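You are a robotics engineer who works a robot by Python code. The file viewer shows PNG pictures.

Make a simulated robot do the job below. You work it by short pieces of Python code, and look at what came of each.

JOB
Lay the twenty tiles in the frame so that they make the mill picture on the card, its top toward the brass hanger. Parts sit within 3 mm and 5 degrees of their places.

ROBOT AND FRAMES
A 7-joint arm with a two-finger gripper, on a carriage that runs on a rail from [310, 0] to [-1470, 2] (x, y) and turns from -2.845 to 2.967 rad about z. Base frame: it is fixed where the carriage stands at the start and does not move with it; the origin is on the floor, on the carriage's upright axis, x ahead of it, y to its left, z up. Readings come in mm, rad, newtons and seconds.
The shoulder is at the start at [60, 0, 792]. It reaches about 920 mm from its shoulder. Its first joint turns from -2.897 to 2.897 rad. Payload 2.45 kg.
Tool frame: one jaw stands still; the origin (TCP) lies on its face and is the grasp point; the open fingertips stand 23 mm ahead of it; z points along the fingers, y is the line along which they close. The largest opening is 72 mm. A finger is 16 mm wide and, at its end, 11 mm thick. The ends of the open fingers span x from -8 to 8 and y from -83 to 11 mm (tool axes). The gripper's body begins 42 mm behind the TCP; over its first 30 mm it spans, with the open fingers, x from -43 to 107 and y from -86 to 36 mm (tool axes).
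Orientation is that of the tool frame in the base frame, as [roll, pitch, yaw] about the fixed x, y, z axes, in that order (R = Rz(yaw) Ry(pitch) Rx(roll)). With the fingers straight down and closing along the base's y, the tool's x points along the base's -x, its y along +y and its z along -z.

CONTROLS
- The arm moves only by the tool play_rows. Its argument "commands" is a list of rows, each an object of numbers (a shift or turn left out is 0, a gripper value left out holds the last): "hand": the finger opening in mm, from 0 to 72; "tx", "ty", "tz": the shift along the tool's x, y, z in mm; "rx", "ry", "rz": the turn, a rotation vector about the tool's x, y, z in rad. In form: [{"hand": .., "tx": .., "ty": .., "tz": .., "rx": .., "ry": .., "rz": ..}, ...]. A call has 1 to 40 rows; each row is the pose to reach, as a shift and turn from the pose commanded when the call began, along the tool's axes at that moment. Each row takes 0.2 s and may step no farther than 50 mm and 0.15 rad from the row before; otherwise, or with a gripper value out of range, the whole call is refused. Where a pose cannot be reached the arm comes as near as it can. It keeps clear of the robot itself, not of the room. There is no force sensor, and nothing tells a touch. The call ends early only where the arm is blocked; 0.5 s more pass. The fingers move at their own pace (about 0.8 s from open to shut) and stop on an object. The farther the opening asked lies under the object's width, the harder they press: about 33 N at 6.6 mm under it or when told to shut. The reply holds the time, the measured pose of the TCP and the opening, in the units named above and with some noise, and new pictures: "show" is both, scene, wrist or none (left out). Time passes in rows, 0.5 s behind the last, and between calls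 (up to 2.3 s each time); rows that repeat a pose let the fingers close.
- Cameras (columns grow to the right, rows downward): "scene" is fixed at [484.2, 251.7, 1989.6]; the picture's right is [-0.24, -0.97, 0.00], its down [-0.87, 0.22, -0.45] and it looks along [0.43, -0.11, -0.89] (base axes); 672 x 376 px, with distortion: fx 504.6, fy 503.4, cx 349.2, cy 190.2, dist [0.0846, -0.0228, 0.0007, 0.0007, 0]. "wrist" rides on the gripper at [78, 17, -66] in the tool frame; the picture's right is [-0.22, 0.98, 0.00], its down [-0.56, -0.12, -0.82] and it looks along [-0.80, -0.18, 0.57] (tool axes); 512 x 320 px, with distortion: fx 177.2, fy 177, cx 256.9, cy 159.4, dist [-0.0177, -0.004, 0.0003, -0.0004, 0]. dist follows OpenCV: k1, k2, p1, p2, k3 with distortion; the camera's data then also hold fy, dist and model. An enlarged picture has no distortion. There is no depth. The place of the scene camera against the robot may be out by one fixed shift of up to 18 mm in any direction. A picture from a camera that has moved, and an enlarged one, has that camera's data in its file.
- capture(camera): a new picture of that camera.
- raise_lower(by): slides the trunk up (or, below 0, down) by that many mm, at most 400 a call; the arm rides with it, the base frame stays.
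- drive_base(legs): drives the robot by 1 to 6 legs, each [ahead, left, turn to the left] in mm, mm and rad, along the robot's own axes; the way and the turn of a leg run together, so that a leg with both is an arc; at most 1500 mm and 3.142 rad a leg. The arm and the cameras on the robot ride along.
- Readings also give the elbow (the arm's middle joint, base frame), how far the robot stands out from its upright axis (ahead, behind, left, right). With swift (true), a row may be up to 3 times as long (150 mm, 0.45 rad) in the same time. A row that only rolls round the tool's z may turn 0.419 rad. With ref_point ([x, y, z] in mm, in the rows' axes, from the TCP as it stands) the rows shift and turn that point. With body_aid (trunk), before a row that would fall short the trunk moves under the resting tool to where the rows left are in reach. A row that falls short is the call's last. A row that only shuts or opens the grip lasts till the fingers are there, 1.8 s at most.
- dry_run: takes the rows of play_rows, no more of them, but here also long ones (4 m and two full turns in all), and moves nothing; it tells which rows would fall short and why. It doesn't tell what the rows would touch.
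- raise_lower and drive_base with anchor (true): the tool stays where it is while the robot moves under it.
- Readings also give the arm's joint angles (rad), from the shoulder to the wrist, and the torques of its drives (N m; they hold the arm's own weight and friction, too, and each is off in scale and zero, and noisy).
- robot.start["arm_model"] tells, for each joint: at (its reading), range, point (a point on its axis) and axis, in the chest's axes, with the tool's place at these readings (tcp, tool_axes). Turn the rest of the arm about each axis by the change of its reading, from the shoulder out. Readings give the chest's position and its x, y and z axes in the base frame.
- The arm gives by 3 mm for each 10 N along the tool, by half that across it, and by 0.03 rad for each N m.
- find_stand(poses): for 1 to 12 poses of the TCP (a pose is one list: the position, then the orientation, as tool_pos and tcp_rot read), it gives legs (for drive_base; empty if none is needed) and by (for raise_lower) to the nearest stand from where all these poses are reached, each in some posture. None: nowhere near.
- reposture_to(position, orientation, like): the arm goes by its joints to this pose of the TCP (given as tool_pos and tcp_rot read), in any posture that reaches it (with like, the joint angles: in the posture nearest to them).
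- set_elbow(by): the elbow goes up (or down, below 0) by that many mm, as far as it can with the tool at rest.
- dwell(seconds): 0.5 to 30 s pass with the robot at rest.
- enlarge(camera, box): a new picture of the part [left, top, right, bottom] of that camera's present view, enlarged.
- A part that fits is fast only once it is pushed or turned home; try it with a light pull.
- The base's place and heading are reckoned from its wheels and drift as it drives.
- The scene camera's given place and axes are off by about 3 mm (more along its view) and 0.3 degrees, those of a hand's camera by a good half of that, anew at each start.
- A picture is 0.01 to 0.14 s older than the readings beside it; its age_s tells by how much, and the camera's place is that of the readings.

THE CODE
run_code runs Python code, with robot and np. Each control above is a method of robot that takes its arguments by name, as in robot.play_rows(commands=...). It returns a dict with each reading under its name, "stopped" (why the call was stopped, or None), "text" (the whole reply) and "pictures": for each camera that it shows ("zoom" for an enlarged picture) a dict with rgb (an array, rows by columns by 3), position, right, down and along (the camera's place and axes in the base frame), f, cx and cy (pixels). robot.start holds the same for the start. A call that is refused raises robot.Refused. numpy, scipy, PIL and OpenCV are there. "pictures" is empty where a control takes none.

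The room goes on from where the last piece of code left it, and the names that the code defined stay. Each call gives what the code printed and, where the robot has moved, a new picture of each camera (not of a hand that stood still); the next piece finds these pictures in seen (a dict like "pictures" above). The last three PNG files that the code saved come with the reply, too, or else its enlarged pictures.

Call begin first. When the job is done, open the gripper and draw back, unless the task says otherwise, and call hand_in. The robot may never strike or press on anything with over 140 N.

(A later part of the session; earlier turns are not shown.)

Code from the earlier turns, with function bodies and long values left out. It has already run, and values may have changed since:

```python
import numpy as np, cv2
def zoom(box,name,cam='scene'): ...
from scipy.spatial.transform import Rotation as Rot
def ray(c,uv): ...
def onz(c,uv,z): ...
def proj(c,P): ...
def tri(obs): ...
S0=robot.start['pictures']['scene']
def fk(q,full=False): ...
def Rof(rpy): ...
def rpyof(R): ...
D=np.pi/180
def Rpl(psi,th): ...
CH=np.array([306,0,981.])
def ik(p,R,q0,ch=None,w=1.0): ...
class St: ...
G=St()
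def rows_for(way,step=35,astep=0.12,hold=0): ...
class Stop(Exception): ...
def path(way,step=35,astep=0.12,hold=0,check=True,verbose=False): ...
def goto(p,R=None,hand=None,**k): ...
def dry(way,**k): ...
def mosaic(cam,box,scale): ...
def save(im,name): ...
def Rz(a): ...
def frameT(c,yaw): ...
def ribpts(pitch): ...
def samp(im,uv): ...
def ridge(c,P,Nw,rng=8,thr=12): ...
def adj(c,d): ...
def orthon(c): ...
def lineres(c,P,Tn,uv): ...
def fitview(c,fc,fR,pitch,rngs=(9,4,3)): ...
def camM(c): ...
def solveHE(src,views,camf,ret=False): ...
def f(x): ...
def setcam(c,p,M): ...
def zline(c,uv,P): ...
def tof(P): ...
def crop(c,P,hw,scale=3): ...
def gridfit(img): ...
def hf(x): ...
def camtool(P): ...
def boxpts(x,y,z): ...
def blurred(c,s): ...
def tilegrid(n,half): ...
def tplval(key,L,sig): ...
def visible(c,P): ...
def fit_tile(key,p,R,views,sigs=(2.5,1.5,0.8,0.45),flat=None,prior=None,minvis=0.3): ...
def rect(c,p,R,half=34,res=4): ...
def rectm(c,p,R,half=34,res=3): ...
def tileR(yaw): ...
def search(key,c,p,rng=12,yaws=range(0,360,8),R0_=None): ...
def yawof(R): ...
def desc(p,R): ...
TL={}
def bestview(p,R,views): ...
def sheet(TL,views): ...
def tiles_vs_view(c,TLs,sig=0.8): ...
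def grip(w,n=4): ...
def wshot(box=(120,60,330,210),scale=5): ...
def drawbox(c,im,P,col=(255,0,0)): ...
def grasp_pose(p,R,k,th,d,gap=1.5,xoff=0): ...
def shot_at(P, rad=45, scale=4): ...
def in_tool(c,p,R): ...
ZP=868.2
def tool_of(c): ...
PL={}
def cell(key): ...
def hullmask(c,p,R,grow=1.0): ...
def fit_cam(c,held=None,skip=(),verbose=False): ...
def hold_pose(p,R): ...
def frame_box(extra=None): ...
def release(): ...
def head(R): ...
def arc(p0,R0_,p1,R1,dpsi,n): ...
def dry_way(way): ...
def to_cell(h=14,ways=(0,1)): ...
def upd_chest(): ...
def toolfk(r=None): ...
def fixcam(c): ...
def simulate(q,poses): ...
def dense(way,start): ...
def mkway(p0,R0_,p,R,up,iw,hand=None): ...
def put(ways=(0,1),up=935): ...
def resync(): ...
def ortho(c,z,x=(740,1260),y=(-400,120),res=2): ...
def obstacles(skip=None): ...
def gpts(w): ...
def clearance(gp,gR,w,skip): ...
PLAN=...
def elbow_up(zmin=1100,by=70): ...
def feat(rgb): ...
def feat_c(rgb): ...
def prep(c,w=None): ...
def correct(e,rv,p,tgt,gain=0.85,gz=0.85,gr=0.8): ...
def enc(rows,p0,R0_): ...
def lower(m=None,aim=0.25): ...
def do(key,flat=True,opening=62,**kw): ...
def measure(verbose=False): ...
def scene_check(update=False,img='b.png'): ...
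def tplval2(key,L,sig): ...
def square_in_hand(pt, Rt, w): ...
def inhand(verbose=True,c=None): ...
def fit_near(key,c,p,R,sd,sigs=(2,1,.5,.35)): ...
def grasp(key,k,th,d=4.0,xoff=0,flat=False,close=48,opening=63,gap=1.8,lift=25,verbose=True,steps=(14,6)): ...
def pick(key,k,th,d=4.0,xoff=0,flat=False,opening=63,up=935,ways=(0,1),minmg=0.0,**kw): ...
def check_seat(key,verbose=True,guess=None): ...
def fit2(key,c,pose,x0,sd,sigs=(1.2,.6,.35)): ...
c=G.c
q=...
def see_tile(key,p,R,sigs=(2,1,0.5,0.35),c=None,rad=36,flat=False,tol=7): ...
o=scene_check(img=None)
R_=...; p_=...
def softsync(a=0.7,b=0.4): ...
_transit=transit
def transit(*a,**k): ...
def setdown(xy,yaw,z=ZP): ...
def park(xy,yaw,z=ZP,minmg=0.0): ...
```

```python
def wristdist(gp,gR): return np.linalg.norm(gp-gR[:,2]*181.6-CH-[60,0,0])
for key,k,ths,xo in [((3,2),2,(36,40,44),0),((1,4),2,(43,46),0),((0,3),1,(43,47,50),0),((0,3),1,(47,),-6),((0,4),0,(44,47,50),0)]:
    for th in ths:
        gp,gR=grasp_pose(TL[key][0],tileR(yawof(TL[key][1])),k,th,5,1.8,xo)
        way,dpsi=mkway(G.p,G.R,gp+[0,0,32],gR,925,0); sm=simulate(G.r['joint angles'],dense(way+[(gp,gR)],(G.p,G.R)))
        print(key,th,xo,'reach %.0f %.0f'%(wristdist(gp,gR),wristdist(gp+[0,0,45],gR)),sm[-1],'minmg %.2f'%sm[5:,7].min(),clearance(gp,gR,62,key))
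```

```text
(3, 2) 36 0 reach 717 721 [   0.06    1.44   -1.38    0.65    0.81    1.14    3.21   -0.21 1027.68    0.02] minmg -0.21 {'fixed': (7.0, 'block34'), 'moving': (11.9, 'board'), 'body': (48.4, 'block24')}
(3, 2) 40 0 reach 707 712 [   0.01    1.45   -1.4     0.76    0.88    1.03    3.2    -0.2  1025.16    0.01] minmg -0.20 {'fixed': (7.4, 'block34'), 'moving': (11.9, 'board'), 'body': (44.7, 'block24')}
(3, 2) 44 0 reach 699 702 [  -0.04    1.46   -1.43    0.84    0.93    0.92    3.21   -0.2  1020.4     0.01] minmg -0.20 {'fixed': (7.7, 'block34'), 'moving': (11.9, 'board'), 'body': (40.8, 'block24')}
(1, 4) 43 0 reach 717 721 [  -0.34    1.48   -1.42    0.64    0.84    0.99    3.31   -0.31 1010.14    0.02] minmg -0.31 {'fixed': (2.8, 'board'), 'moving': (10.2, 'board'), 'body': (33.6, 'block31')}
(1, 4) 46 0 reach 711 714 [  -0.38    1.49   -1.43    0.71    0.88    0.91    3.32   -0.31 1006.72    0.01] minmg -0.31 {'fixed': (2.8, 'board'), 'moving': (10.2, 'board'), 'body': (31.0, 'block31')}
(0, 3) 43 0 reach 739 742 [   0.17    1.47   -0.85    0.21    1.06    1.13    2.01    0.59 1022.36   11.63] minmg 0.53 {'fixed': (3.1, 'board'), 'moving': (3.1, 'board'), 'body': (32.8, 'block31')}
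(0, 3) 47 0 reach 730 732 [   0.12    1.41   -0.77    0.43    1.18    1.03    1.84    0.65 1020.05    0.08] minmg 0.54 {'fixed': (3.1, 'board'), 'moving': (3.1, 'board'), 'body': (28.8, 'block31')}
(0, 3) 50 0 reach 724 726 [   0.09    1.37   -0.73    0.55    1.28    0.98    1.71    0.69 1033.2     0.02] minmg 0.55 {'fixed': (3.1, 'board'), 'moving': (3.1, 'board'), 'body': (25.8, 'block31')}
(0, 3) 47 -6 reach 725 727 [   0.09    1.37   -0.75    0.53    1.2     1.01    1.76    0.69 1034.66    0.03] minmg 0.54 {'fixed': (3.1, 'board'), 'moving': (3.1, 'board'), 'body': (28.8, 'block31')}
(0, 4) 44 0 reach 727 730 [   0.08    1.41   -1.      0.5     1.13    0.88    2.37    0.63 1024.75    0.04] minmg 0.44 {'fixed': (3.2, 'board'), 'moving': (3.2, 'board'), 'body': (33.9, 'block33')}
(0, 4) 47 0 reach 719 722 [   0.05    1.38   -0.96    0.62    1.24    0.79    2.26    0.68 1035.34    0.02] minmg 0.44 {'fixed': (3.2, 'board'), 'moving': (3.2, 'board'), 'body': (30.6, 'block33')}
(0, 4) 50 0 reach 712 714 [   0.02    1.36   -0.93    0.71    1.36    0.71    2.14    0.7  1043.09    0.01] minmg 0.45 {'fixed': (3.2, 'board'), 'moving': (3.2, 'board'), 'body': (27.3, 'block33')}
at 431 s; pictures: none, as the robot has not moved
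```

```python
print('== sun'); pick((0,4),0,47,flat=True,opening=62,d=4.7,up=925)
save(G.c['rgb'],'a.png'); print(G.r['elbow'],G.r['joint angles'])
```

```text
== sun
  transit way -18: margin 0.68 elbow 1036 err 0.3 q [ 0.04  1.33 -0.95  0.63  1.18  0.82  2.27] elbow [762.9, -50.6, 1056.8]
  hover p [1204.5 -185.7  858.8] yaw -8.1 tilt 0.0 toward 0 [0.12, 0.09] off [-0.45 -0.41  0.28]
  down: to go (along, across, up) [ 0.14 -1.75 -0.09]
  down: to go (along, across, up) [ 0.4  -0.5   0.04]
  in hand [ -5.05 -25.4   19.33] lean 47.2 roll -0.0 skew -0.0 depths [ 4.67 -7.07  4.64 -7.1 ] [0.14, 0.1] w 50.9
[768.2, -47.9, 1054.0] [0.051, 1.342, -0.939, 0.618, 1.173, 0.806, 2.281]
at 443 s; pictures: scene, wrist, a.png
```

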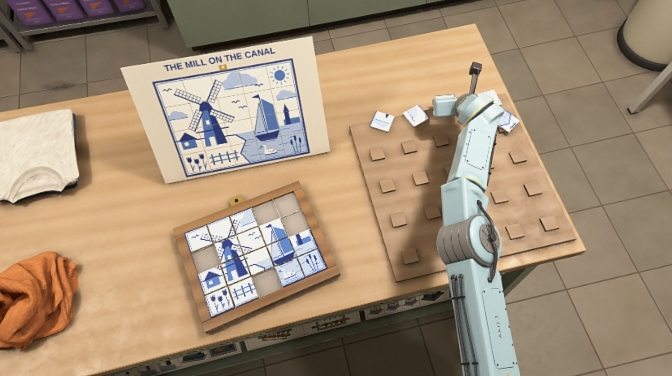

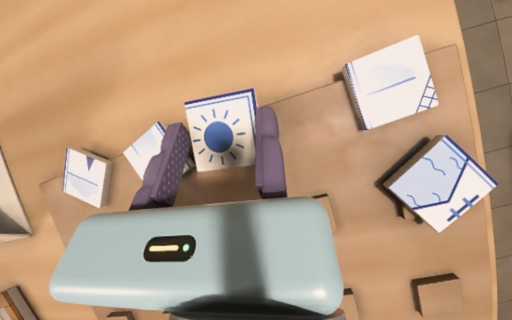

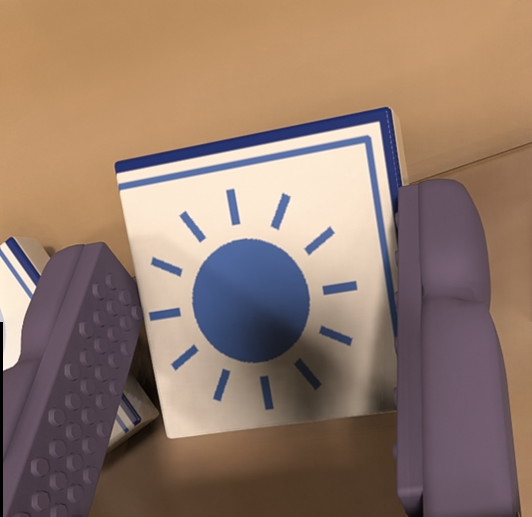

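```python
print('card corners',onz(S0,(330,152),841.5),onz(S0,(166,183),841.5))
transit((1020,-60,930),Rpl(0,47),up=925)
put(up=925)
```

```text
card corners [[1157.55  140.1   841.5 ]] [[1168.66  559.72  841.5 ]]
  transit way 8: margin 0.92 elbow 1129 err 0.0 q [-0.4   0.82 -0.8   1.75  1.78  0.63  1.29] elbow [669.1, 100.2, 1238.5]
  transit way 10: margin 0.95 elbow 1195 err 0.1 q [-0.79  0.92 -0.64  1.57  1.83  0.24  1.69] elbow [620.2, 228.4, 1201.2]
  off [-0.7  1.5 19.6] turn [-0.1  0.2 -0. ] tips 14.9 | 0 3
  off [-0.7  0.8 14.4] turn [-0.1  0.2 -0.1] tips 9.7 | 0 2
  off [ 0.1  0.3 15.2] turn [-0.2  0.2 -0.1] tips 10.5 | 0 2
  off [ 0.2  0.5 10.5] turn [-0.3  0.2 -0.1] tips 5.8 | 0 2
  SEAT (0, 4) off [-0.59  0.47  5.07] turn [-0.38 -0.51 -0.1 ] [0.16, 0.12] | ribs 0 tiles 5
  seated (0, 4) 16
at 453 s; pictures: scene, wrist, a.png
```

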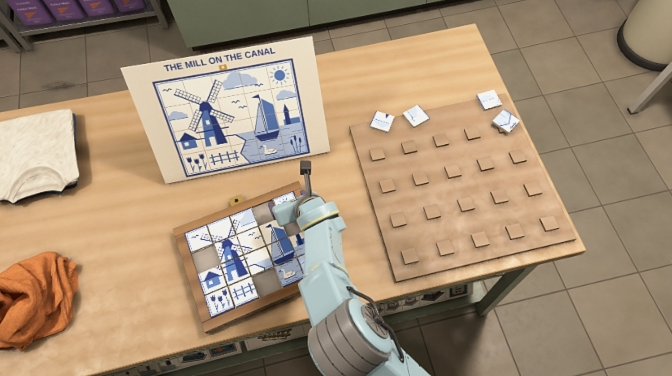

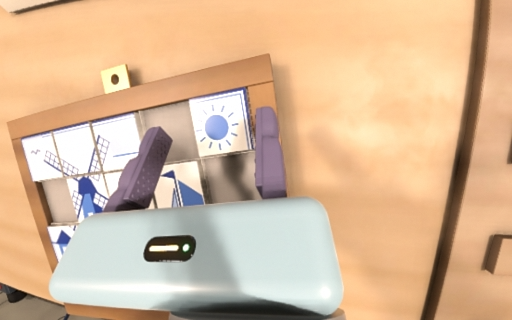

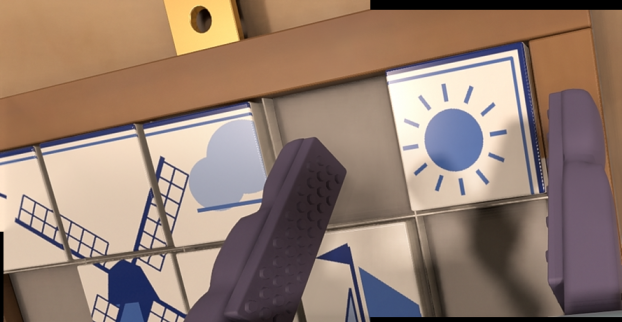

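```python
transit((1020,-40,930),Rpl(15,48),up=925)
print('== cloud+bird'); pick((0,3),1,50,flat=True,opening=62,d=5,up=920)
transit((1050,-100,930),Rpl(25,50),up=925)
park((923,-145.5),-5)
save(G.c['rgb'],'a.png')
```

```text
transit way 5: margin 1.00 elbow 1238 err 0.0 q [-0.33  0.81 -0.73  1.73  1.66  0.83  1.07] elbow [671.4, 77.0, 1240.0]
== cloud+bird
  transit way 3: margin 0.68 elbow 1032 err 0.2 q [ 0.07  1.32 -0.78  0.58  1.28  1.02  1.72] elbow [764.4, -55.2, 1052.6]
  hover p [1201.1 -107.6  859.4] yaw -71.7 tilt 0.0 toward 0 [0.17, 0.18] off [ 0.9  -0.54  1.37]
  down: to go (along, across, up) [-0.51 -1.84  0.55]
  down: to go (along, across, up) [ 0.26 -0.83 -0.54]
  in hand [ -4.94 -25.36  19.51] lean 50.3 roll 0.1 skew -0.1 depths [ 4.56 -7.75  4.61 -7.7 ] [0.21, 0.15] w 50.8
  transit way 7: margin 0.94 elbow 1130 err 0.0 q [-0.1   0.9  -0.65  1.52  1.46  1.05  0.96] elbow [704.7, 11.6, 1211.7]
  transit way 60: margin 0.92 elbow 1163 err 0.3 q [ 0.35  0.99 -0.27  1.21  0.38  1.88  0.16] elbow [703.5, -132.1, 1172.0]
  in hand [ -4.97 -25.36  19.56] lean 50.2 roll 0.1 skew -0.1 depths [ 4.49 -7.81  4.56 -7.73] [0.15, 0.11] w 50.8
  park: tile at [-0.25  0.65 -0.06]
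  parked p [ 921.7 -146.2  866.8] yaw -5.0 tilt 0.0 toward 0 [0.15, 0.11]
at 473 s; pictures: scene, wrist, a.png
```

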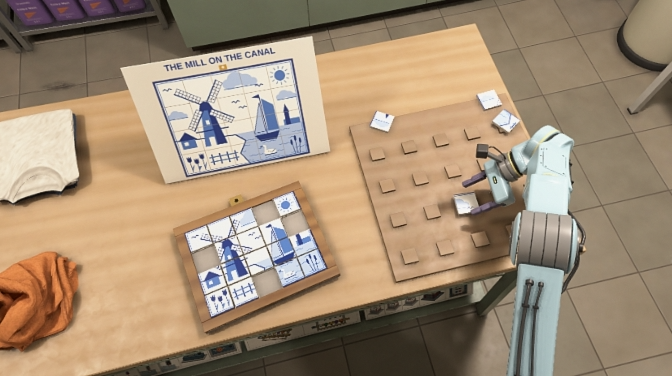

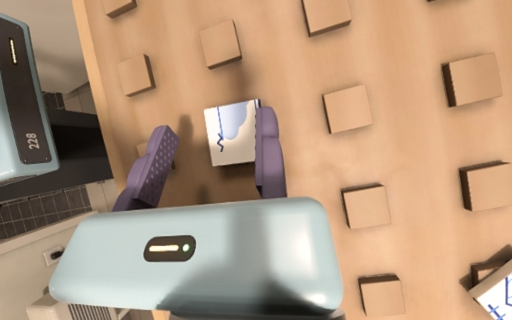

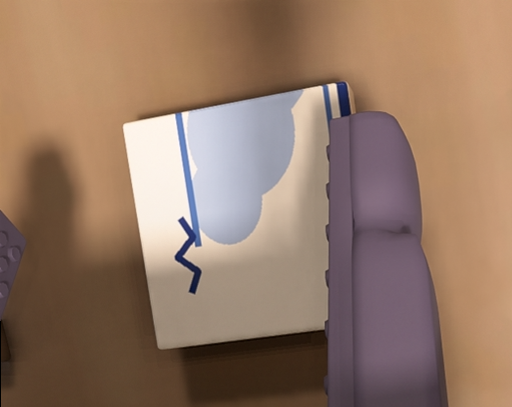

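```python
PLAN[(0,3)]=(0,25); do((0,3))
```

```text
== (0, 3)
  transit way -90: margin 1.17 elbow 1220 err 0.5 q [-0.34  0.85 -1.05  1.83  1.13  0.97  1.58] elbow [680.5, 76.5, 1232.5]
  hover p [ 922.4 -144.4  866.6] yaw -4.8 tilt 0.0 toward 0 [0.16, 0.11] off [ 0.01 -1.16 -1.31]
  down: to go (along, across, up) [ 0.45 -1.15  0.12]
  down: to go (along, across, up) [-0.5   0.28 -0.11]
  in hand [ -3.94 -25.34  20.84] lean 25.8 roll -0.1 skew -0.2 depths [ 3.77 -3.2   3.66 -3.31] [0.18, 0.12] w 50.8
  transit way 15: margin 0.48 elbow 1110 err 0.3 q [-0.95  1.19 -1.16  1.19  0.91  1.09  2.51] elbow [621.6, 289.5, 1117.5]
  off [-1.   1.1 25.1] turn [ 0.1  0.  -0.1] tips 21.3 | 0 5
  off [-0.8  0.1 15.3] turn [ 0.1  0.1 -0.1] tips 11.5 | 0 6
  off [-0.9 -0.2 15.4] turn [-0.1  0.1 -0.1] tips 11.7 | 0 6
  off [ 0.3 -0.  14.8] turn [ 0.   0.1 -0.1] tips 11.0 | 0 6
  off [ 1.2 -0.5 10.3] turn [ 0.   0.1 -0.1] tips 6.6 | 0 5
  off [ 0.2 -0.   9.5] turn [ 0.1  0.1 -0.1] tips 5.7 | 0 5
  SEAT (0, 3) off [-0.32  0.13  4.96] turn [ 0.08 -0.33  0.27] [0.15, 0.13] | ribs 0 tiles 6
  seated (0, 3) 17
at 493 s; pictures: scene, wrist, a.png
```

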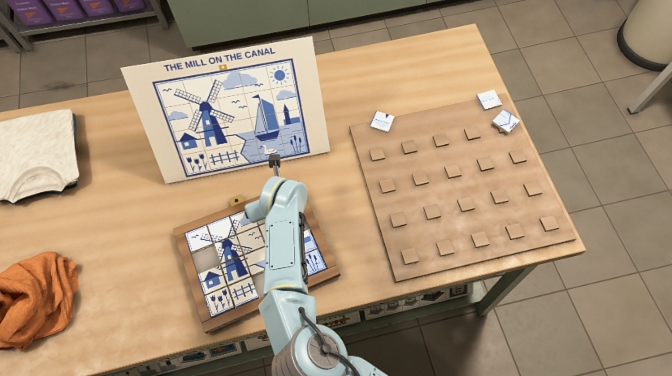

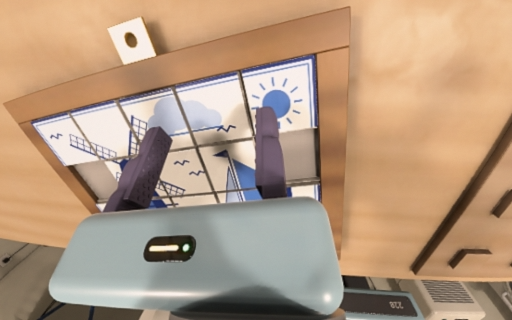

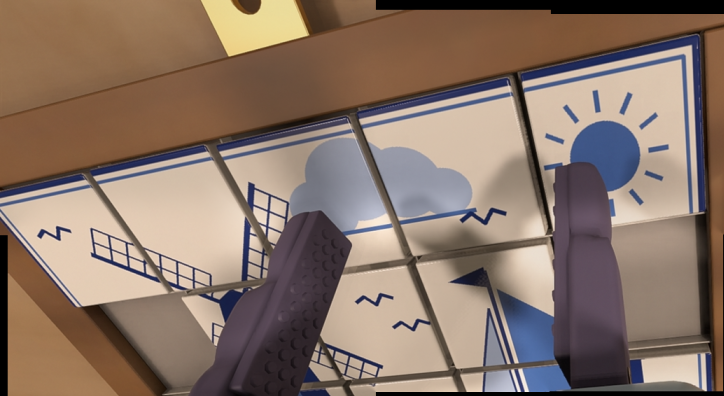

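```python
transit((900,0,940),Rpl(100,20))
transit((920,-150,940),Rpl(200,20))
transit((960,-220,935),Rpl(285,32))
print('== shore+fence'); pick((3,2),2,38,flat=True,opening=62,d=5,up=925)
save(G.c['rgb'],'a.png')
```

```text
transit way 90: margin 1.15 elbow 1214 err 0.0 q [-0.25  0.7  -0.56  1.62  0.34  1.41  0.38] elbow [647.8, 51.6, 1272.4]
  transit way 100: margin 1.15 elbow 1228 err 0.4 q [ 0.1   0.83 -0.2   1.24 -0.54  1.64 -1.09] elbow [689.5, -40.1, 1225.2]
  transit way 85: margin 1.18 elbow 1225 err 0.0 q [ 0.19  0.74 -0.05  1.49 -0.92  0.89 -1.81] elbow [659.9, -56.3, 1253.3]
== shore+fence
  transit way 17: margin 0.55 elbow 1097 err 0.1 q [ 0.37  1.16  0.09  0.66 -0.9   1.   -2.45] elbow [729.9, -137.9, 1104.8]
  hover p [1122.1 -327.   867.1] yaw 122.5 tilt 0.0 toward 0 [0.13, 0.14] off [ 0.3  -0.04  0.4 ]
  down: to go (along, across, up) [-0.05  0.71  0.05]
  in hand [ -4.1  -25.56  19.49] lean 38.1 roll -0.1 skew 0.1 depths [ 5.22 -4.66  5.11 -4.78] [0.14, 0.15] w 50.8
at 512 s; pictures: scene, wrist, a.png
```

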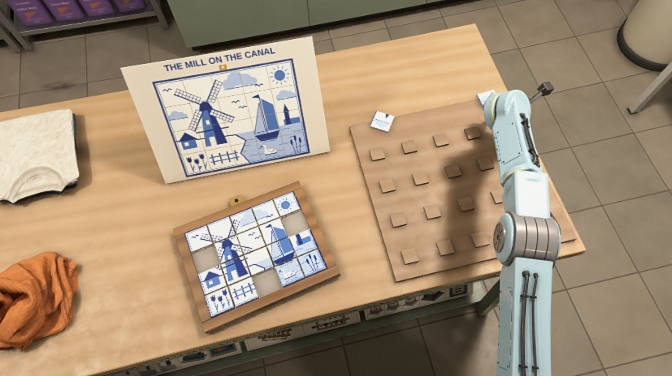

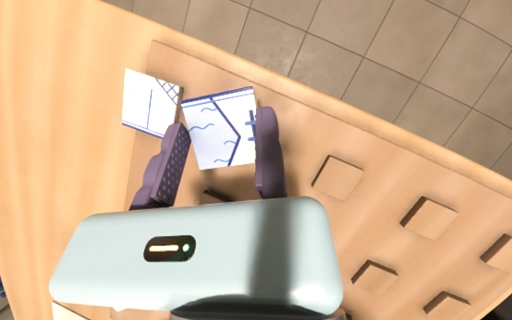

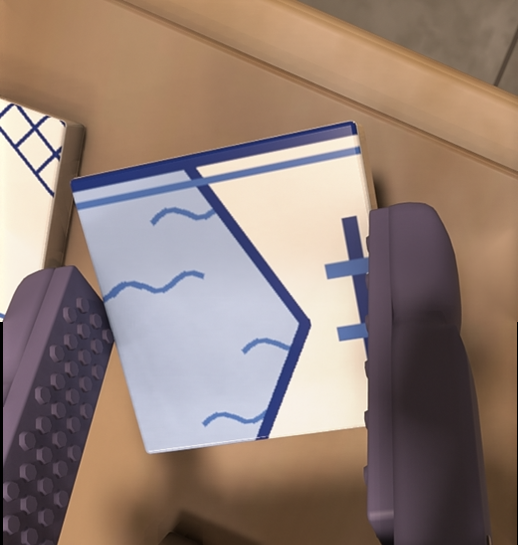

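```python
park((923,-231.2),95)
transit((1040,-40,930),Rpl(315,42),up=925)
print('== spire'); pick((1,4),2,45,flat=True,opening=62,d=5,up=920)
transit((1040,-40,930),Rpl(310,45),up=925)
park((923,-59.8),95)
save(G.c['rgb'],'a.png')
```

```text
transit way -28: margin 0.99 elbow 1205 err 0.5 q [ 0.04  0.71 -0.24  1.73 -1.02  0.79 -1.43] elbow [659.1, -22.4, 1262.1]
  in hand [ -4.23 -25.57  19.61] lean 37.7 roll -0.1 skew -0.0 depths [ 5.05 -4.73  4.92 -4.86] [0.25, 0.21] w 50.8
  park: tile at [1.05 0.79 0.09]
  parked p [ 924.7 -230.5  867.3] yaw 95.1 tilt 0.0 toward 0 [0.18, 0.17]
  transit way 40: margin 1.27 elbow 1240 err 0.0 q [-0.13  0.79 -0.08  1.46 -1.15  0.69 -1.71] elbow [679.9, 34.5, 1241.3]
== spire
  transit way 10: margin 0.71 elbow 1080 err 0.3 q [-0.04  1.19  0.08  0.68 -1.04  0.9  -2.27] elbow [756.5, 18.5, 1098.4]
  hover p [1206.8  -14.   859.7] yaw 144.8 tilt 0.0 toward 0 [0.12, 0.11] off [ 0.03  1.55 -0.81]
  down: to go (along, across, up) [-0.42  0.23  0.11]
  in hand [ -3.74 -25.65  19.09] lean 44.9 roll -0.1 skew 0.2 depths [ 5.83 -5.47  5.72 -5.57] [0.12, 0.1] w 50.8
  transit way -15: margin 0.93 elbow 1151 err 0.0 q [-0.2   0.82 -0.17  1.46 -1.16  0.73 -1.6 ] elbow [682.7, 59.9, 1230.5]
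  transit way -35: margin 1.29 elbow 1248 err 0.5 q [-0.35  0.73 -0.3   1.76 -1.08  1.03 -1.22] elbow [650.8, 89.5, 1259.7]
  in hand [ -3.86 -25.68  19.21] lean 44.5 roll -0.2 skew 0.1 depths [ 5.68 -5.54  5.53 -5.69] [0.19, 0.2] w 50.8
  park: tile at [ 0.57 -0.01  0.83]
  parked p [924.  -59.2 867.7] yaw 94.8 tilt 0.0 toward 0 [0.1, 0.08]
at 537 s; pictures: scene, wrist, a.png
```

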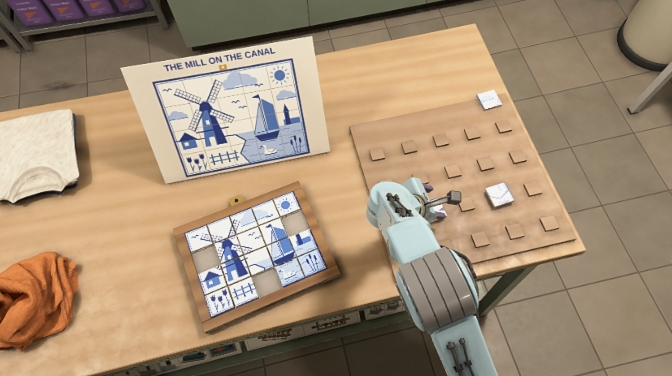

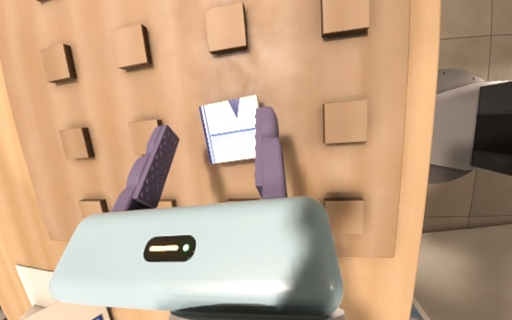

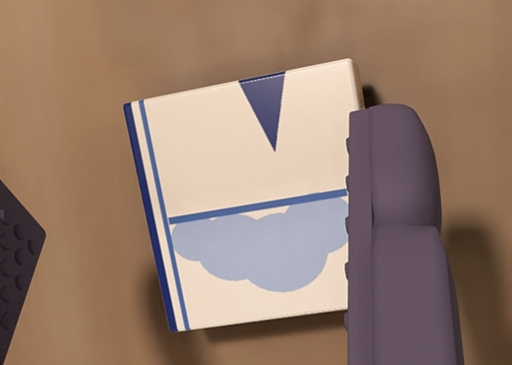

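```python
transit((900,-80,940),Rpl(185,20))
PLAN[(1,4)]=(0,25); PLAN[(3,2)]=(0,25)
if do((1,4)): do((3,2))
```

```text
transit way -90: margin 1.20 elbow 1240 err 0.5 q [-0.07  0.78 -0.34  1.37 -0.35  1.63 -0.84] elbow [678.9, 6.9, 1242.4]
== (1, 4)
  transit way -90: margin 1.07 elbow 1198 err 0.2 q [-0.11  0.89 -0.63  1.36  0.4   1.63  0.27] elbow [700.6, 14.4, 1214.5]
  hover p [924.  -61.7 867.2] yaw 94.6 tilt 0.0 toward 0 [0.11, 0.11] off [1.56 0.68 0.73]
  down: to go (along, across, up) [-1.22 -1.41  0.36]
  down: to go (along, across, up) [ 0.07 -0.56 -1.06]
  down: to go (along, across, up) [ 0.32  0.5  -0.05]
  in hand [ -4.47 -25.54  19.91] lean 24.3 roll 0.1 skew 0.1 depths [ 4.24 -2.34  4.29 -2.29] [0.12, 0.12] w 50.8
  transit way -85: margin 0.75 elbow 1131 err 0.4 q [-1.03  1.15 -1.25  1.5   1.06  1.12  2.21] elbow [593.2, 304.0, 1132.3]
  off [ 1.4  1.  23.4] turn [-0.2  0.2 -0.1] tips 19.1 | 0 11
  off [-0.1  1.  14.1] turn [-0.3  0.1  0. ] tips 9.8 | 0 10
  off [-0.2  1.1 13.9] turn [-0.3  0.1  0. ] tips 9.6 | 0 10
  off [-0.6  0.2 14.8] turn [-0.3  0.2  0. ] tips 10.5 | 0 10
  off [-0.5  0.2 14.8] turn [-0.3  0.1  0. ] tips 10.5 | 0 10
  off [ 0.4 -0.1 14.6] turn [-0.3  0.1  0. ] tips 10.3 | 0 10
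  off [ 1.1 -0.5 11.3] turn [0.  0.1 0.1] tips 7.0 | 0 9
  off [ 0.8 -0.5 11. ] turn [0.1 0.2 0.1] tips 6.7 | 0 9
  SEAT (1, 4) off [ 0.06 -0.52  4.81] turn [ 0.46  0.32 -0.75] [0.15, 0.13] | ribs 0 tiles 10
  seated (1, 4) 18
== (3, 2)
  transit way 85: margin 0.94 elbow 1149 err 0.2 q [ 0.25  1.03 -0.55  1.    0.18  1.89  0.09] elbow [714.6, -111.5, 1159.2]
  hover p [ 924.5 -231.   867.5] yaw 95.0 tilt 0.0 toward 0 [0.16, 0.21] off [ 1.59 -0.71  1.12]
  down: to go (along, across, up) [-0.13 -1.31  0.11]
  down: to go (along, across, up) [ 0.44 -0.42 -0.08]
  in hand [ -4.47 -25.5   20.03] lean 24.5 roll 0.0 skew -0.0 depths [ 4.15 -2.49  4.19 -2.45] [0.17, 0.23] w 50.6
  transit way -85: margin 0.56 elbow 1165 err 0.5 q [-1.41  1.07 -1.28  1.78  1.07  0.97  2.38] elbow [460.8, 351.3, 1162.2]
  off [-0.6 -0.8 24.7] turn [ 0.1  0.  -0.1] tips 20.6 | 0 8
  off [-0.6 -0.4 12.4] turn [ 0.   0.1 -0.1] tips 8.3 | 0 8
  off [-0.4 -0.3 13.2] turn [-0.   0.1 -0.1] tips 9.1 | 0 9
  off [-0.3 -0.3 14.1] turn [-0.   0.1 -0.1] tips 10.0 | 0 9
  off [ 0.5 -0.5 10.9] turn [ 0.   0.1 -0.1] tips 6.8 | 0 8
  off [ 0.4 -0.6  9.9] turn [-0.   0.1 -0.1] tips 5.8 | 0 8
  off [ 0.6 -0.5  9.8] turn [-0.   0.1 -0.1] tips 5.7 | 0 8
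  SEAT (3, 2) off [-0.61 -0.6   5.  ] turn [ 0.27  0.02 -0.25] [0.15, 0.21] | ribs 0 tiles 8
  seated (3, 2) 19
at 584 s; pictures: scene, wrist, a.png
```

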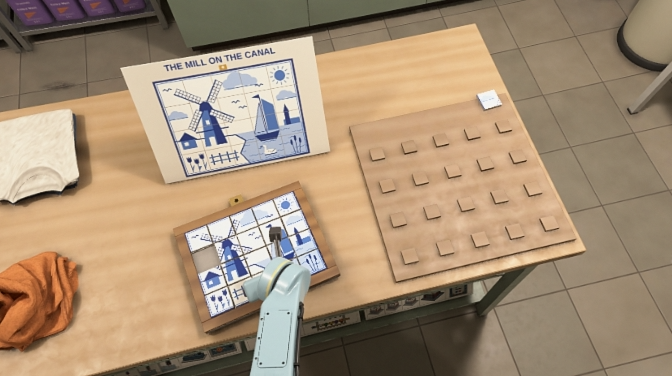

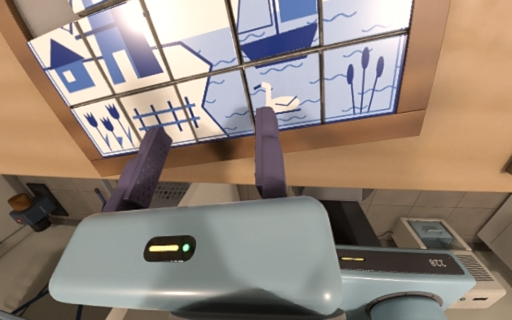

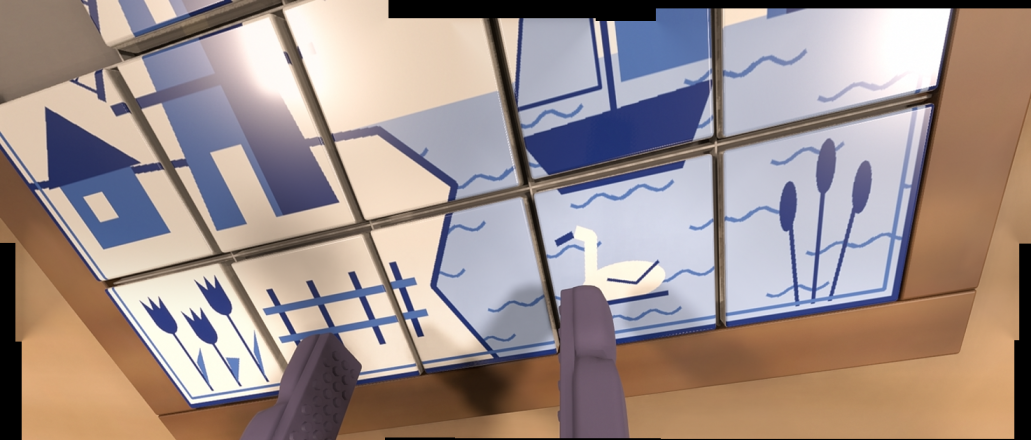

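```python
key=(1,0); p,R=TL[key]; dR_=Rpl(-16,54); hd=np.array([np.cos(-16*D),np.sin(-16*D),0])
def press_pose(p,h): return p-hd*12+[0,0,h]-dR_@[-8,0,23]
print('reach',wristdist(press_pose(p,0),dR_),wristdist(press_pose(p,25),dR_),clearance(press_pose(p,0),dR_,0,key))
transit((1030,-230,925),Rpl(-16,50),hand=0,up=925)
transit(press_pose(p,22),dR_,then=[(press_pose(p,0),dR_)],up=900)
p,R,q,c=see_tile(key,p,R,flat=True); print(desc(p,R),q,G.r['width']); TL[key]=(p,R); save(c['rgb'],'a.png')
```

```text
reach 720.8097901340224 721.4298378110818 {'fixed': (7.4, 'board'), 'moving': (7.4, 'board'), 'body': (25.9, 'block34')}
clock: 589.6
tool_pos: [1029.2, -229.6, 919.0]
tcp_rot: [-3.138, -0.871, -0.284]
width: 0.0
joint angles: [-0.305, 1.164, -1.216, 1.604, 1.819, 0.965, 1.501]
joint torques: [-0.27, -24.92, -9.97, -3.79, 1.02, 0.25, -0.01]
elbow: [741.0, 81.8, 1128.1]
joints allow a turn about the tool's z of: [1.571, -4.712]
trunk travel left (down, up): [-464.0, 126.0]
robot x, y, heading: [303.9, -2.2, 0.006]
stands out: [747.0, 1987.0, 225.0, 267.0]
chest position: [307.2, -0.4, 981.9]
chest axes: [[1.0, 0.0, 0.0], [0.0, 1.0, 0.0001], [0.0, -0.0001, 1.0]]
err [-0.8  0.4 -6. ] [ 0.15  0.05 -0.11]
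Traceback (most recent call last):
  File "code64", line 5, in <module>
    transit((1030,-230,925),Rpl(-16,50),hand=0,up=925)
    ~~~~~~~^^^^^^^^^^^^^^^^^^^^^^^^^^^^^^^^^^^^^^^^^^^
  File "code55", line 7, in transit
    r=_transit(*a,**k); softsync(); return r
  File "code36", line 42, in transit
    r=path(way,step=45,astep=0.11,hold=1); print('  transit',msg,'q',np.array(r['joint angles']),'elbow',r['elbow']); return r
  File "code12", line 43, in path
    raise Stop(str(r['stopped']))
Stop: None
at 590 s; pictures: scene, wrist
```

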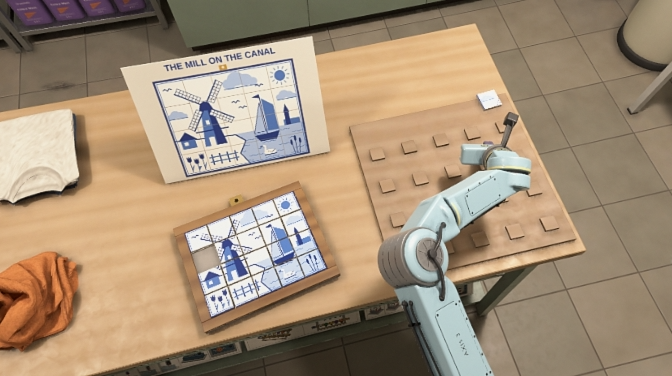

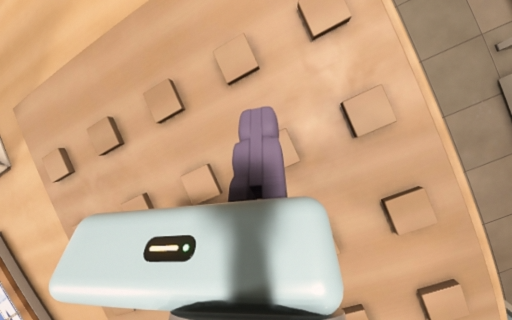

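```python
G.r=robot.dwell(seconds=0.5); print(toolfk()[0]-G.p); softsync(1.0,0.5)
transit(press_pose(p,24),dR_,then=[(press_pose(p,0),dR_)],up=900)
p,R,q,c=see_tile(key,p,R,flat=True); print(desc(p,R),q,G.r['width'],toolfk()[0]-G.p); TL[key]=(p,R); save(c['rgb'],'a.png')
```

```text
[-1.23  0.79 -5.71]
  transit way 0: margin 0.58 elbow 1007 err 0.0 q [ 0.12  1.44 -1.26  0.61  1.58  0.79  2.24] elbow [762.0, -85.3, 1023.5]
p [1201.8 -312.8  858.3] yaw 3.9 tilt 0.0 toward 0 [0.15, 0.13] 0.0 [-0.79 -0.33  0.52]
at 592 s; pictures: scene, wrist, a.png
```

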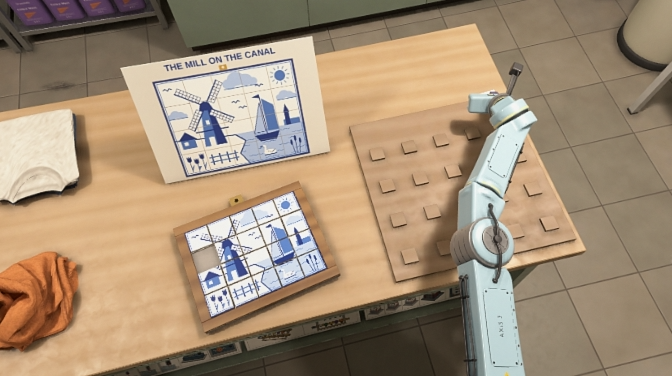

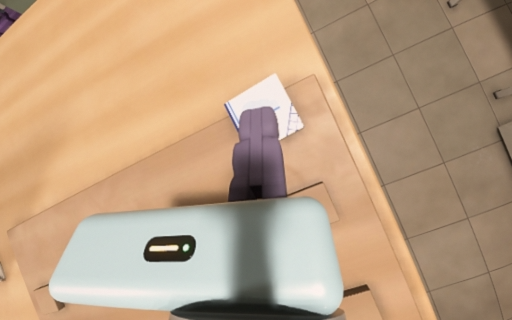

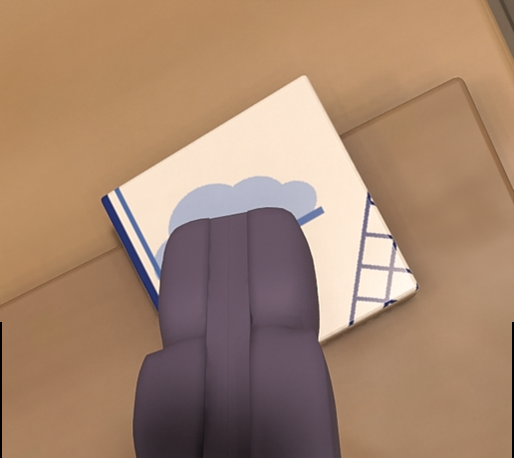

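```python
def tipstate():
    global p,R
    p,R,q,c=see_tile(key,p,R,flat=True); tp,tR=tool_of(c); tip=tp+tR@[-8,0,23]; TL[key]=(p,R)
    print('tip-tile',tip-p,desc(p,R),q,'cmd-actual',G.p-tp,'tq',G.r['joint torques'][:4]); return tp,tip
tp,tip=tipstate()
for h in (8,3):
    goto(G.p+press_pose(p,h)-tp,dR_,hold=1,step=8); tp,tip=tipstate()
h=(tip-p)[2]
goto(G.p-[0,0,h],hold=1,step=2); tp,tip=tipstate()
goto(G.p-[0,0,1.5],hold=1,step=2); tp,tip=tipstate(); save(G.c['rgb'],'a.png')
```

```text
tip-tile [-13.09   3.54  26.7 ] p [1201.8 -312.8  858.3] yaw 3.9 tilt 0.0 toward 0 [0.15, 0.13] cmd-actual [ 0.79  0.33 -0.52] tq [0.63, -31.88, -5.93, -2.78]
tip-tile [-10.09   4.32   8.51] p [1202.2 -311.6  857.8] yaw 4.0 tilt 0.0 toward 0 [0.15, 0.12] cmd-actual [-1.09 -1.92 -0.54] tq [0.34, -31.33, -6.05, -3.06]
tip-tile [-12.18   3.09   2.42] p [1202.1 -312.   857.8] yaw 3.9 tilt 0.0 toward 0 [0.14, 0.1] cmd-actual [-0.32 -1.3  -0.01] tq [-0.01, -31.98, -6.33, -3.05]
tip-tile [-11.5    1.48   0.71] p [1202.2 -311.2  857.5] yaw 4.0 tilt 0.0 toward 0 [0.13, 0.09] cmd-actual [-1.13 -0.46 -0.45] tq [0.08, -31.69, -6.07, -3.57]
tip-tile [-11.48   1.65   0.49] p [1201.9 -312.3  857.6] yaw 3.9 tilt 0.0 toward 0 [0.13, 0.11] cmd-actual [-0.86  0.37 -1.8 ] tq [-0.12, -29.85, -5.37, -2.63]
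at 595 s; pictures: scene, wrist, a.png
```

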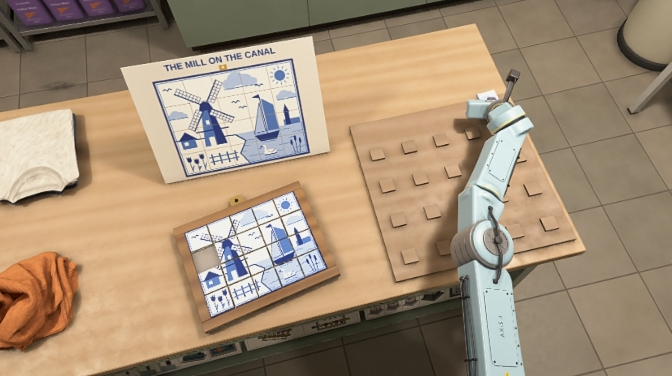

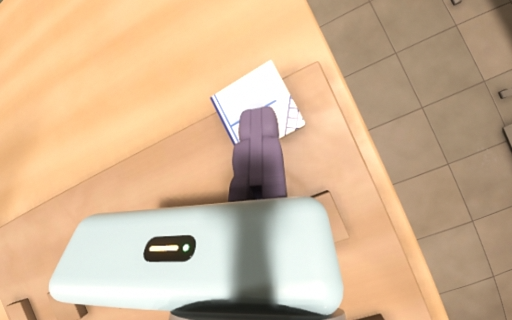

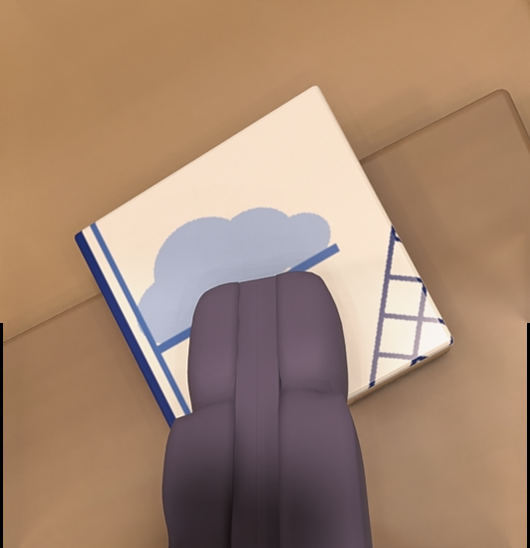

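```python
goto(G.p-[0,0,1.2],hold=1,step=2)
def drag(v):
    global p,tp,tip
    t0=toolfk()[0]; goto(G.p+np.array(v,float),hold=1,step=3); mv=toolfk()[0]-t0; p=p+mv*[1,1,0]*(0.6 if np.linalg.norm(v)<7 else 1); tp,tip=tipstate()
drag([-5,2,0]); drag([-5,2,0]); save(G.c['rgb'],'a.png')
```

```text
clock: 596.4
tool_pos: [1175.2, -304.0, 879.6]
tcp_rot: [3.139, -0.95, -0.278]
width: 0.0
joint angles: [0.105, 1.456, -1.206, 0.654, 1.63, 0.74, 2.169]
joint torques: [-0.22, -26.64, -5.08, -2.08, 0.15, 0.4, 0.08]
elbow: [766.0, -78.7, 1012.6]
joints allow a turn about the tool's z of: [0.698, -5.236]
trunk travel left (down, up): [-464.0, 126.0]
robot x, y, heading: [303.9, -2.2, 0.006]
stands out: [892.0, 1987.0, 226.0, 339.0]
chest position: [307.2, -0.1, 977.6]
chest axes: [[1.0, 0.0, 0.0003], [0.0, 1.0, -0.0002], [-0.0003, 0.0002, 1.0]]
err [3.97 0.36 4.49] [-0.2  -0.39 -0.05]
Traceback (most recent call last):
  File "code67", line 6, in <module>
    drag([-5,2,0]); drag([-5,2,0]); save(G.c['rgb'],'a.png')
    ~~~~^^^^^^^^^^
  File "code67", line 5, in drag
    t0=toolfk()[0]; goto(G.p+np.array(v,float),hold=1,step=3); mv=toolfk()[0]-t0; p=p+mv*[1,1,0]*(0.6 if np.linalg.norm(v)<7 else 1); tp,tip=tipstate()
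                    ~~~~^^^^^^^^^^^^^^^^^^^^^^^^^^^^^^^^^^^^^
  File "code12", line 46, in goto
    def goto(p,R=None,hand=None,**k): return path([(p,G.R if R is None else R,hand)],**k)
                                             ~~~~^^^^^^^^^^^^^^^^^^^^^^^^^^^^^^^^^^^^^^^^
  File "code12", line 43, in path
    raise Stop(str(r['stopped']))
Stop: None
at 596 s; pictures: scene, wrist
```

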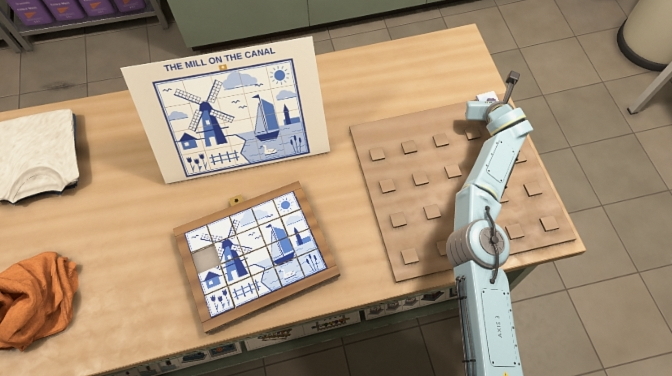

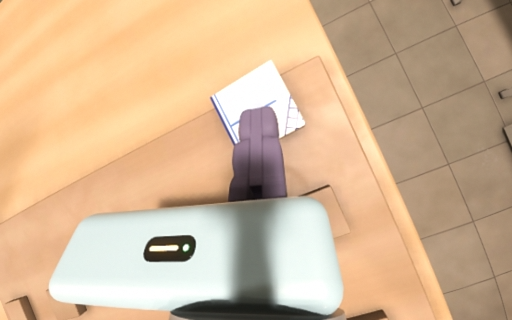

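```python
rel=np.array([-11.5,1.7,0.5])
def guess():
    global p
    t_,R_=toolfk(); p=t_+R_@[-8,0,23]-rel
def drag(v):
    global tp,tip,rel
    goto(G.p+np.array(v,float),hold=1,step=3,check=False); guess(); tp,tip=tipstate(); rel=tip-p
guess(); tp,tip=tipstate(); rel=tip-p
drag([-7,3,0.6]); drag([-7,4,0]); save(G.c['rgb'],'a.png')
```

```text
tip-tile [-11.51   1.67   0.34] p [1199.1 -309.3  857.3] yaw 3.9 tilt 0.0 toward 0 [0.14, 0.1] cmd-actual [-2.91 -0.63 -2.47] tq [-0.22, -26.64, -5.08, -2.08]
tip-tile [-11.87   1.88   0.39] p [1192.6 -306.4  857.8] yaw 3.8 tilt 0.0 toward 0 [0.14, 0.1] cmd-actual [-3.05 -0.73 -2.46] tq [0.41, -27.65, -6.17, -2.97]
tip-tile [-12.54   2.22   0.41] p [1185.  -303.   856.9] yaw 3.6 tilt 0.0 toward 0 [0.13, 0.1] cmd-actual [-1.83 -0.41 -1.52] tq [-0.59, -27.35, -6.13, -2.17]
at 598 s; pictures: scene, wrist, a.png
```

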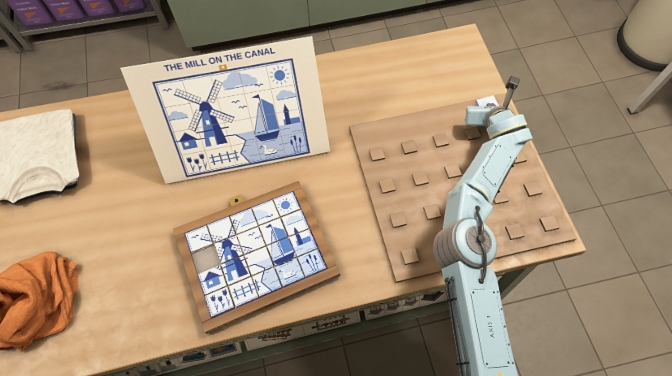

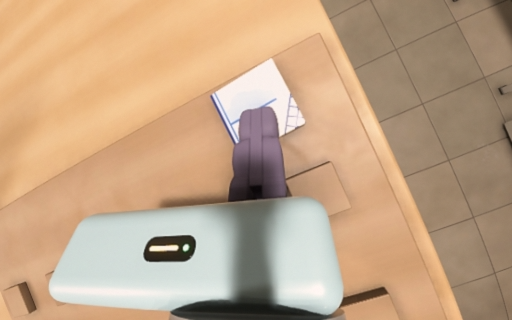

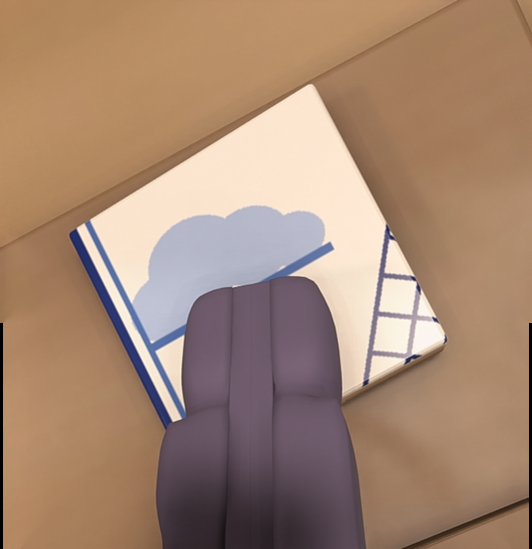

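```python
for v in ([-9,9,0],[-8,12,0],[-1,18,0],[0,18,0]): drag(v)
goto(G.p+[0,0,25],hold=2,step=6,check=False); softsync(1.0,0.5); tp,tip=tipstate()
for th in (44,47,50):
    gp,gR=grasp_pose(p,R,0,th,4.5,1.8); print(th,wristdist(gp,gR),clearance(gp,gR,62,key))
save(G.c['rgb'],'a.png')
```

```text
tip-tile [-12.86   2.62   0.39] p [1175.9 -297.   856.5] yaw 3.0 tilt 0.0 toward 0 [0.14, 0.1] cmd-actual [-1.43  2.11 -1.14] tq [-1.22, -26.31, -6.18, -2.61]
tip-tile [-13.23   3.25   0.31] p [1169.4 -284.   856.7] yaw 2.5 tilt 0.0 toward 0 [0.14, 0.09] cmd-actual [-2.48  0.48 -1.21] tq [-1.82, -24.58, -5.43, -2.14]
tip-tile [-13.18   3.69   0.38] p [1167.  -267.6  857.1] yaw 1.2 tilt 0.0 toward 0 [0.13, 0.09] cmd-actual [-1.23  1.58 -1.71] tq [-2.06, -25.5, -6.19, -3.6]
tip-tile [-13.12   4.06   0.29] p [1168.  -249.9  859.6] yaw 0.5 tilt 0.0 toward 0 [0.14, 0.09] cmd-actual [-2.2  1.5 -4.1] tq [-2.1, -24.57, -6.06, -3.03]
tip-tile [-13.88   5.25  23.26] p [1168.1 -248.3  858.8] yaw 0.4 tilt 0.0 toward 0 [0.15, 0.12] cmd-actual [ 0.  0. -0.] tq [-0.23, -29.07, -8.54, -3.75]
44 721.6567815304744 {'fixed': (2.5, 'board'), 'moving': (2.5, 'board'), 'body': (31.1, 'block33')}
47 714.5370057810662 {'fixed': (2.5, 'board'), 'moving': (2.5, 'board'), 'body': (28.2, 'block34')}
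50 707.8616219410718 {'fixed': (2.5, 'board'), 'moving': (2.5, 'board'), 'body': (25.1, 'block33')}
at 606 s; pictures: scene, wrist, a.png
```

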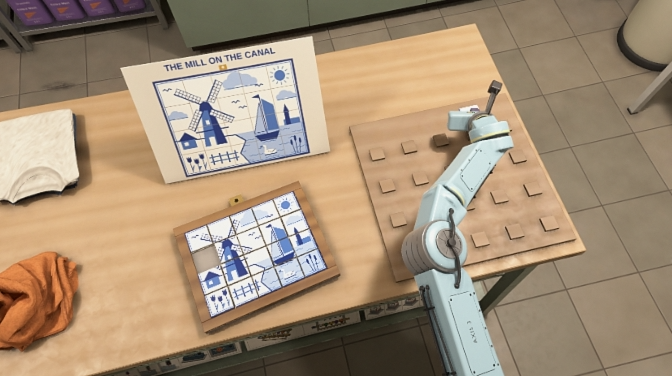

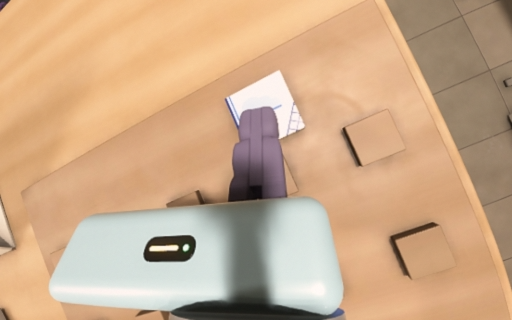

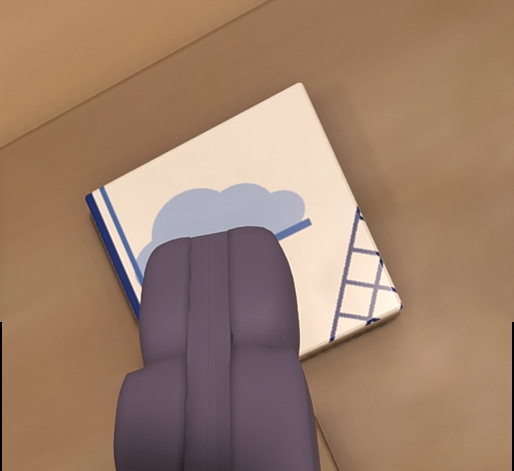

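```python
goto(G.p+[-5,0,18],hand=62,hold=4,step=10)
print('== small cloud'); pick((1,0),0,46,flat=True,opening=62,d=4.5,up=910)
transit((1000,-60,930),Rpl(3,46),up=920)
transit((950,250,935),Rpl(10,46),up=930)
put(up=930)
```

```text
== small cloud
  transit way 16: margin 0.64 elbow 1027 err 0.0 q [ 0.14  1.39 -1.18  0.62  1.48  1.1   1.89] elbow [761.0, -93.0, 1042.4]
  hover p [1167.9 -249.2  858.8] yaw 0.3 tilt 0.0 toward 0 [0.13, 0.09] off [-0.91  1.14  1.54]
  down: to go (along, across, up) [-0.86 -0.4  -0.79]
  down: to go (along, across, up) [-0.79 -0.23 -0.82]
  down: to go (along, across, up) [-0.72 -0.21  0.09]
  in hand [ -4.79 -25.5   19.61] lean 45.8 roll -0.1 skew 0.1 depths [ 4.69 -6.78  4.64 -6.84] [0.16, 0.1] w 50.9
  transit way 3: margin 0.89 elbow 1125 err 0.0 q [-0.58  1.03 -1.2   1.81  1.71  1.07  1.29] elbow [682.3, 166.2, 1178.9]
  transit way 7: margin 1.02 elbow 1176 err 0.0 q [-1.2   1.04 -1.22  1.81  1.71  0.68  1.84] elbow [529.5, 322.1, 1173.6]
  transit way -0: margin 0.20 elbow 1073 err 0.3 q [-1.36  1.31 -1.29  1.35  1.2   0.67  2.79] elbow [486.8, 377.2, 1079.7]
  off [-1.2  1.4 20.8] turn [-0.6  0.  -0.1] tips 16.2 | 0 7
  off [-0.2  1.1 15.4] turn [-0.6 -0.  -0.1] tips 10.9 | 0 7
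  off [ 0.4 -0.3 15.4] turn [-0.6 -0.  -0.2] tips 10.9 | 0 7
  off [ 0.5 -0.2 10.9] turn [-0.7 -0.  -0.2] tips 6.5 | 0 7
  SEAT (1, 0) off [-0.58 -0.19  4.88] turn [-0.43 -0.11 -0.04] [0.17, 0.19] | ribs 0 tiles 11
  seated (1, 0) 20
at 627 s; pictures: scene, wrist, a.png
```

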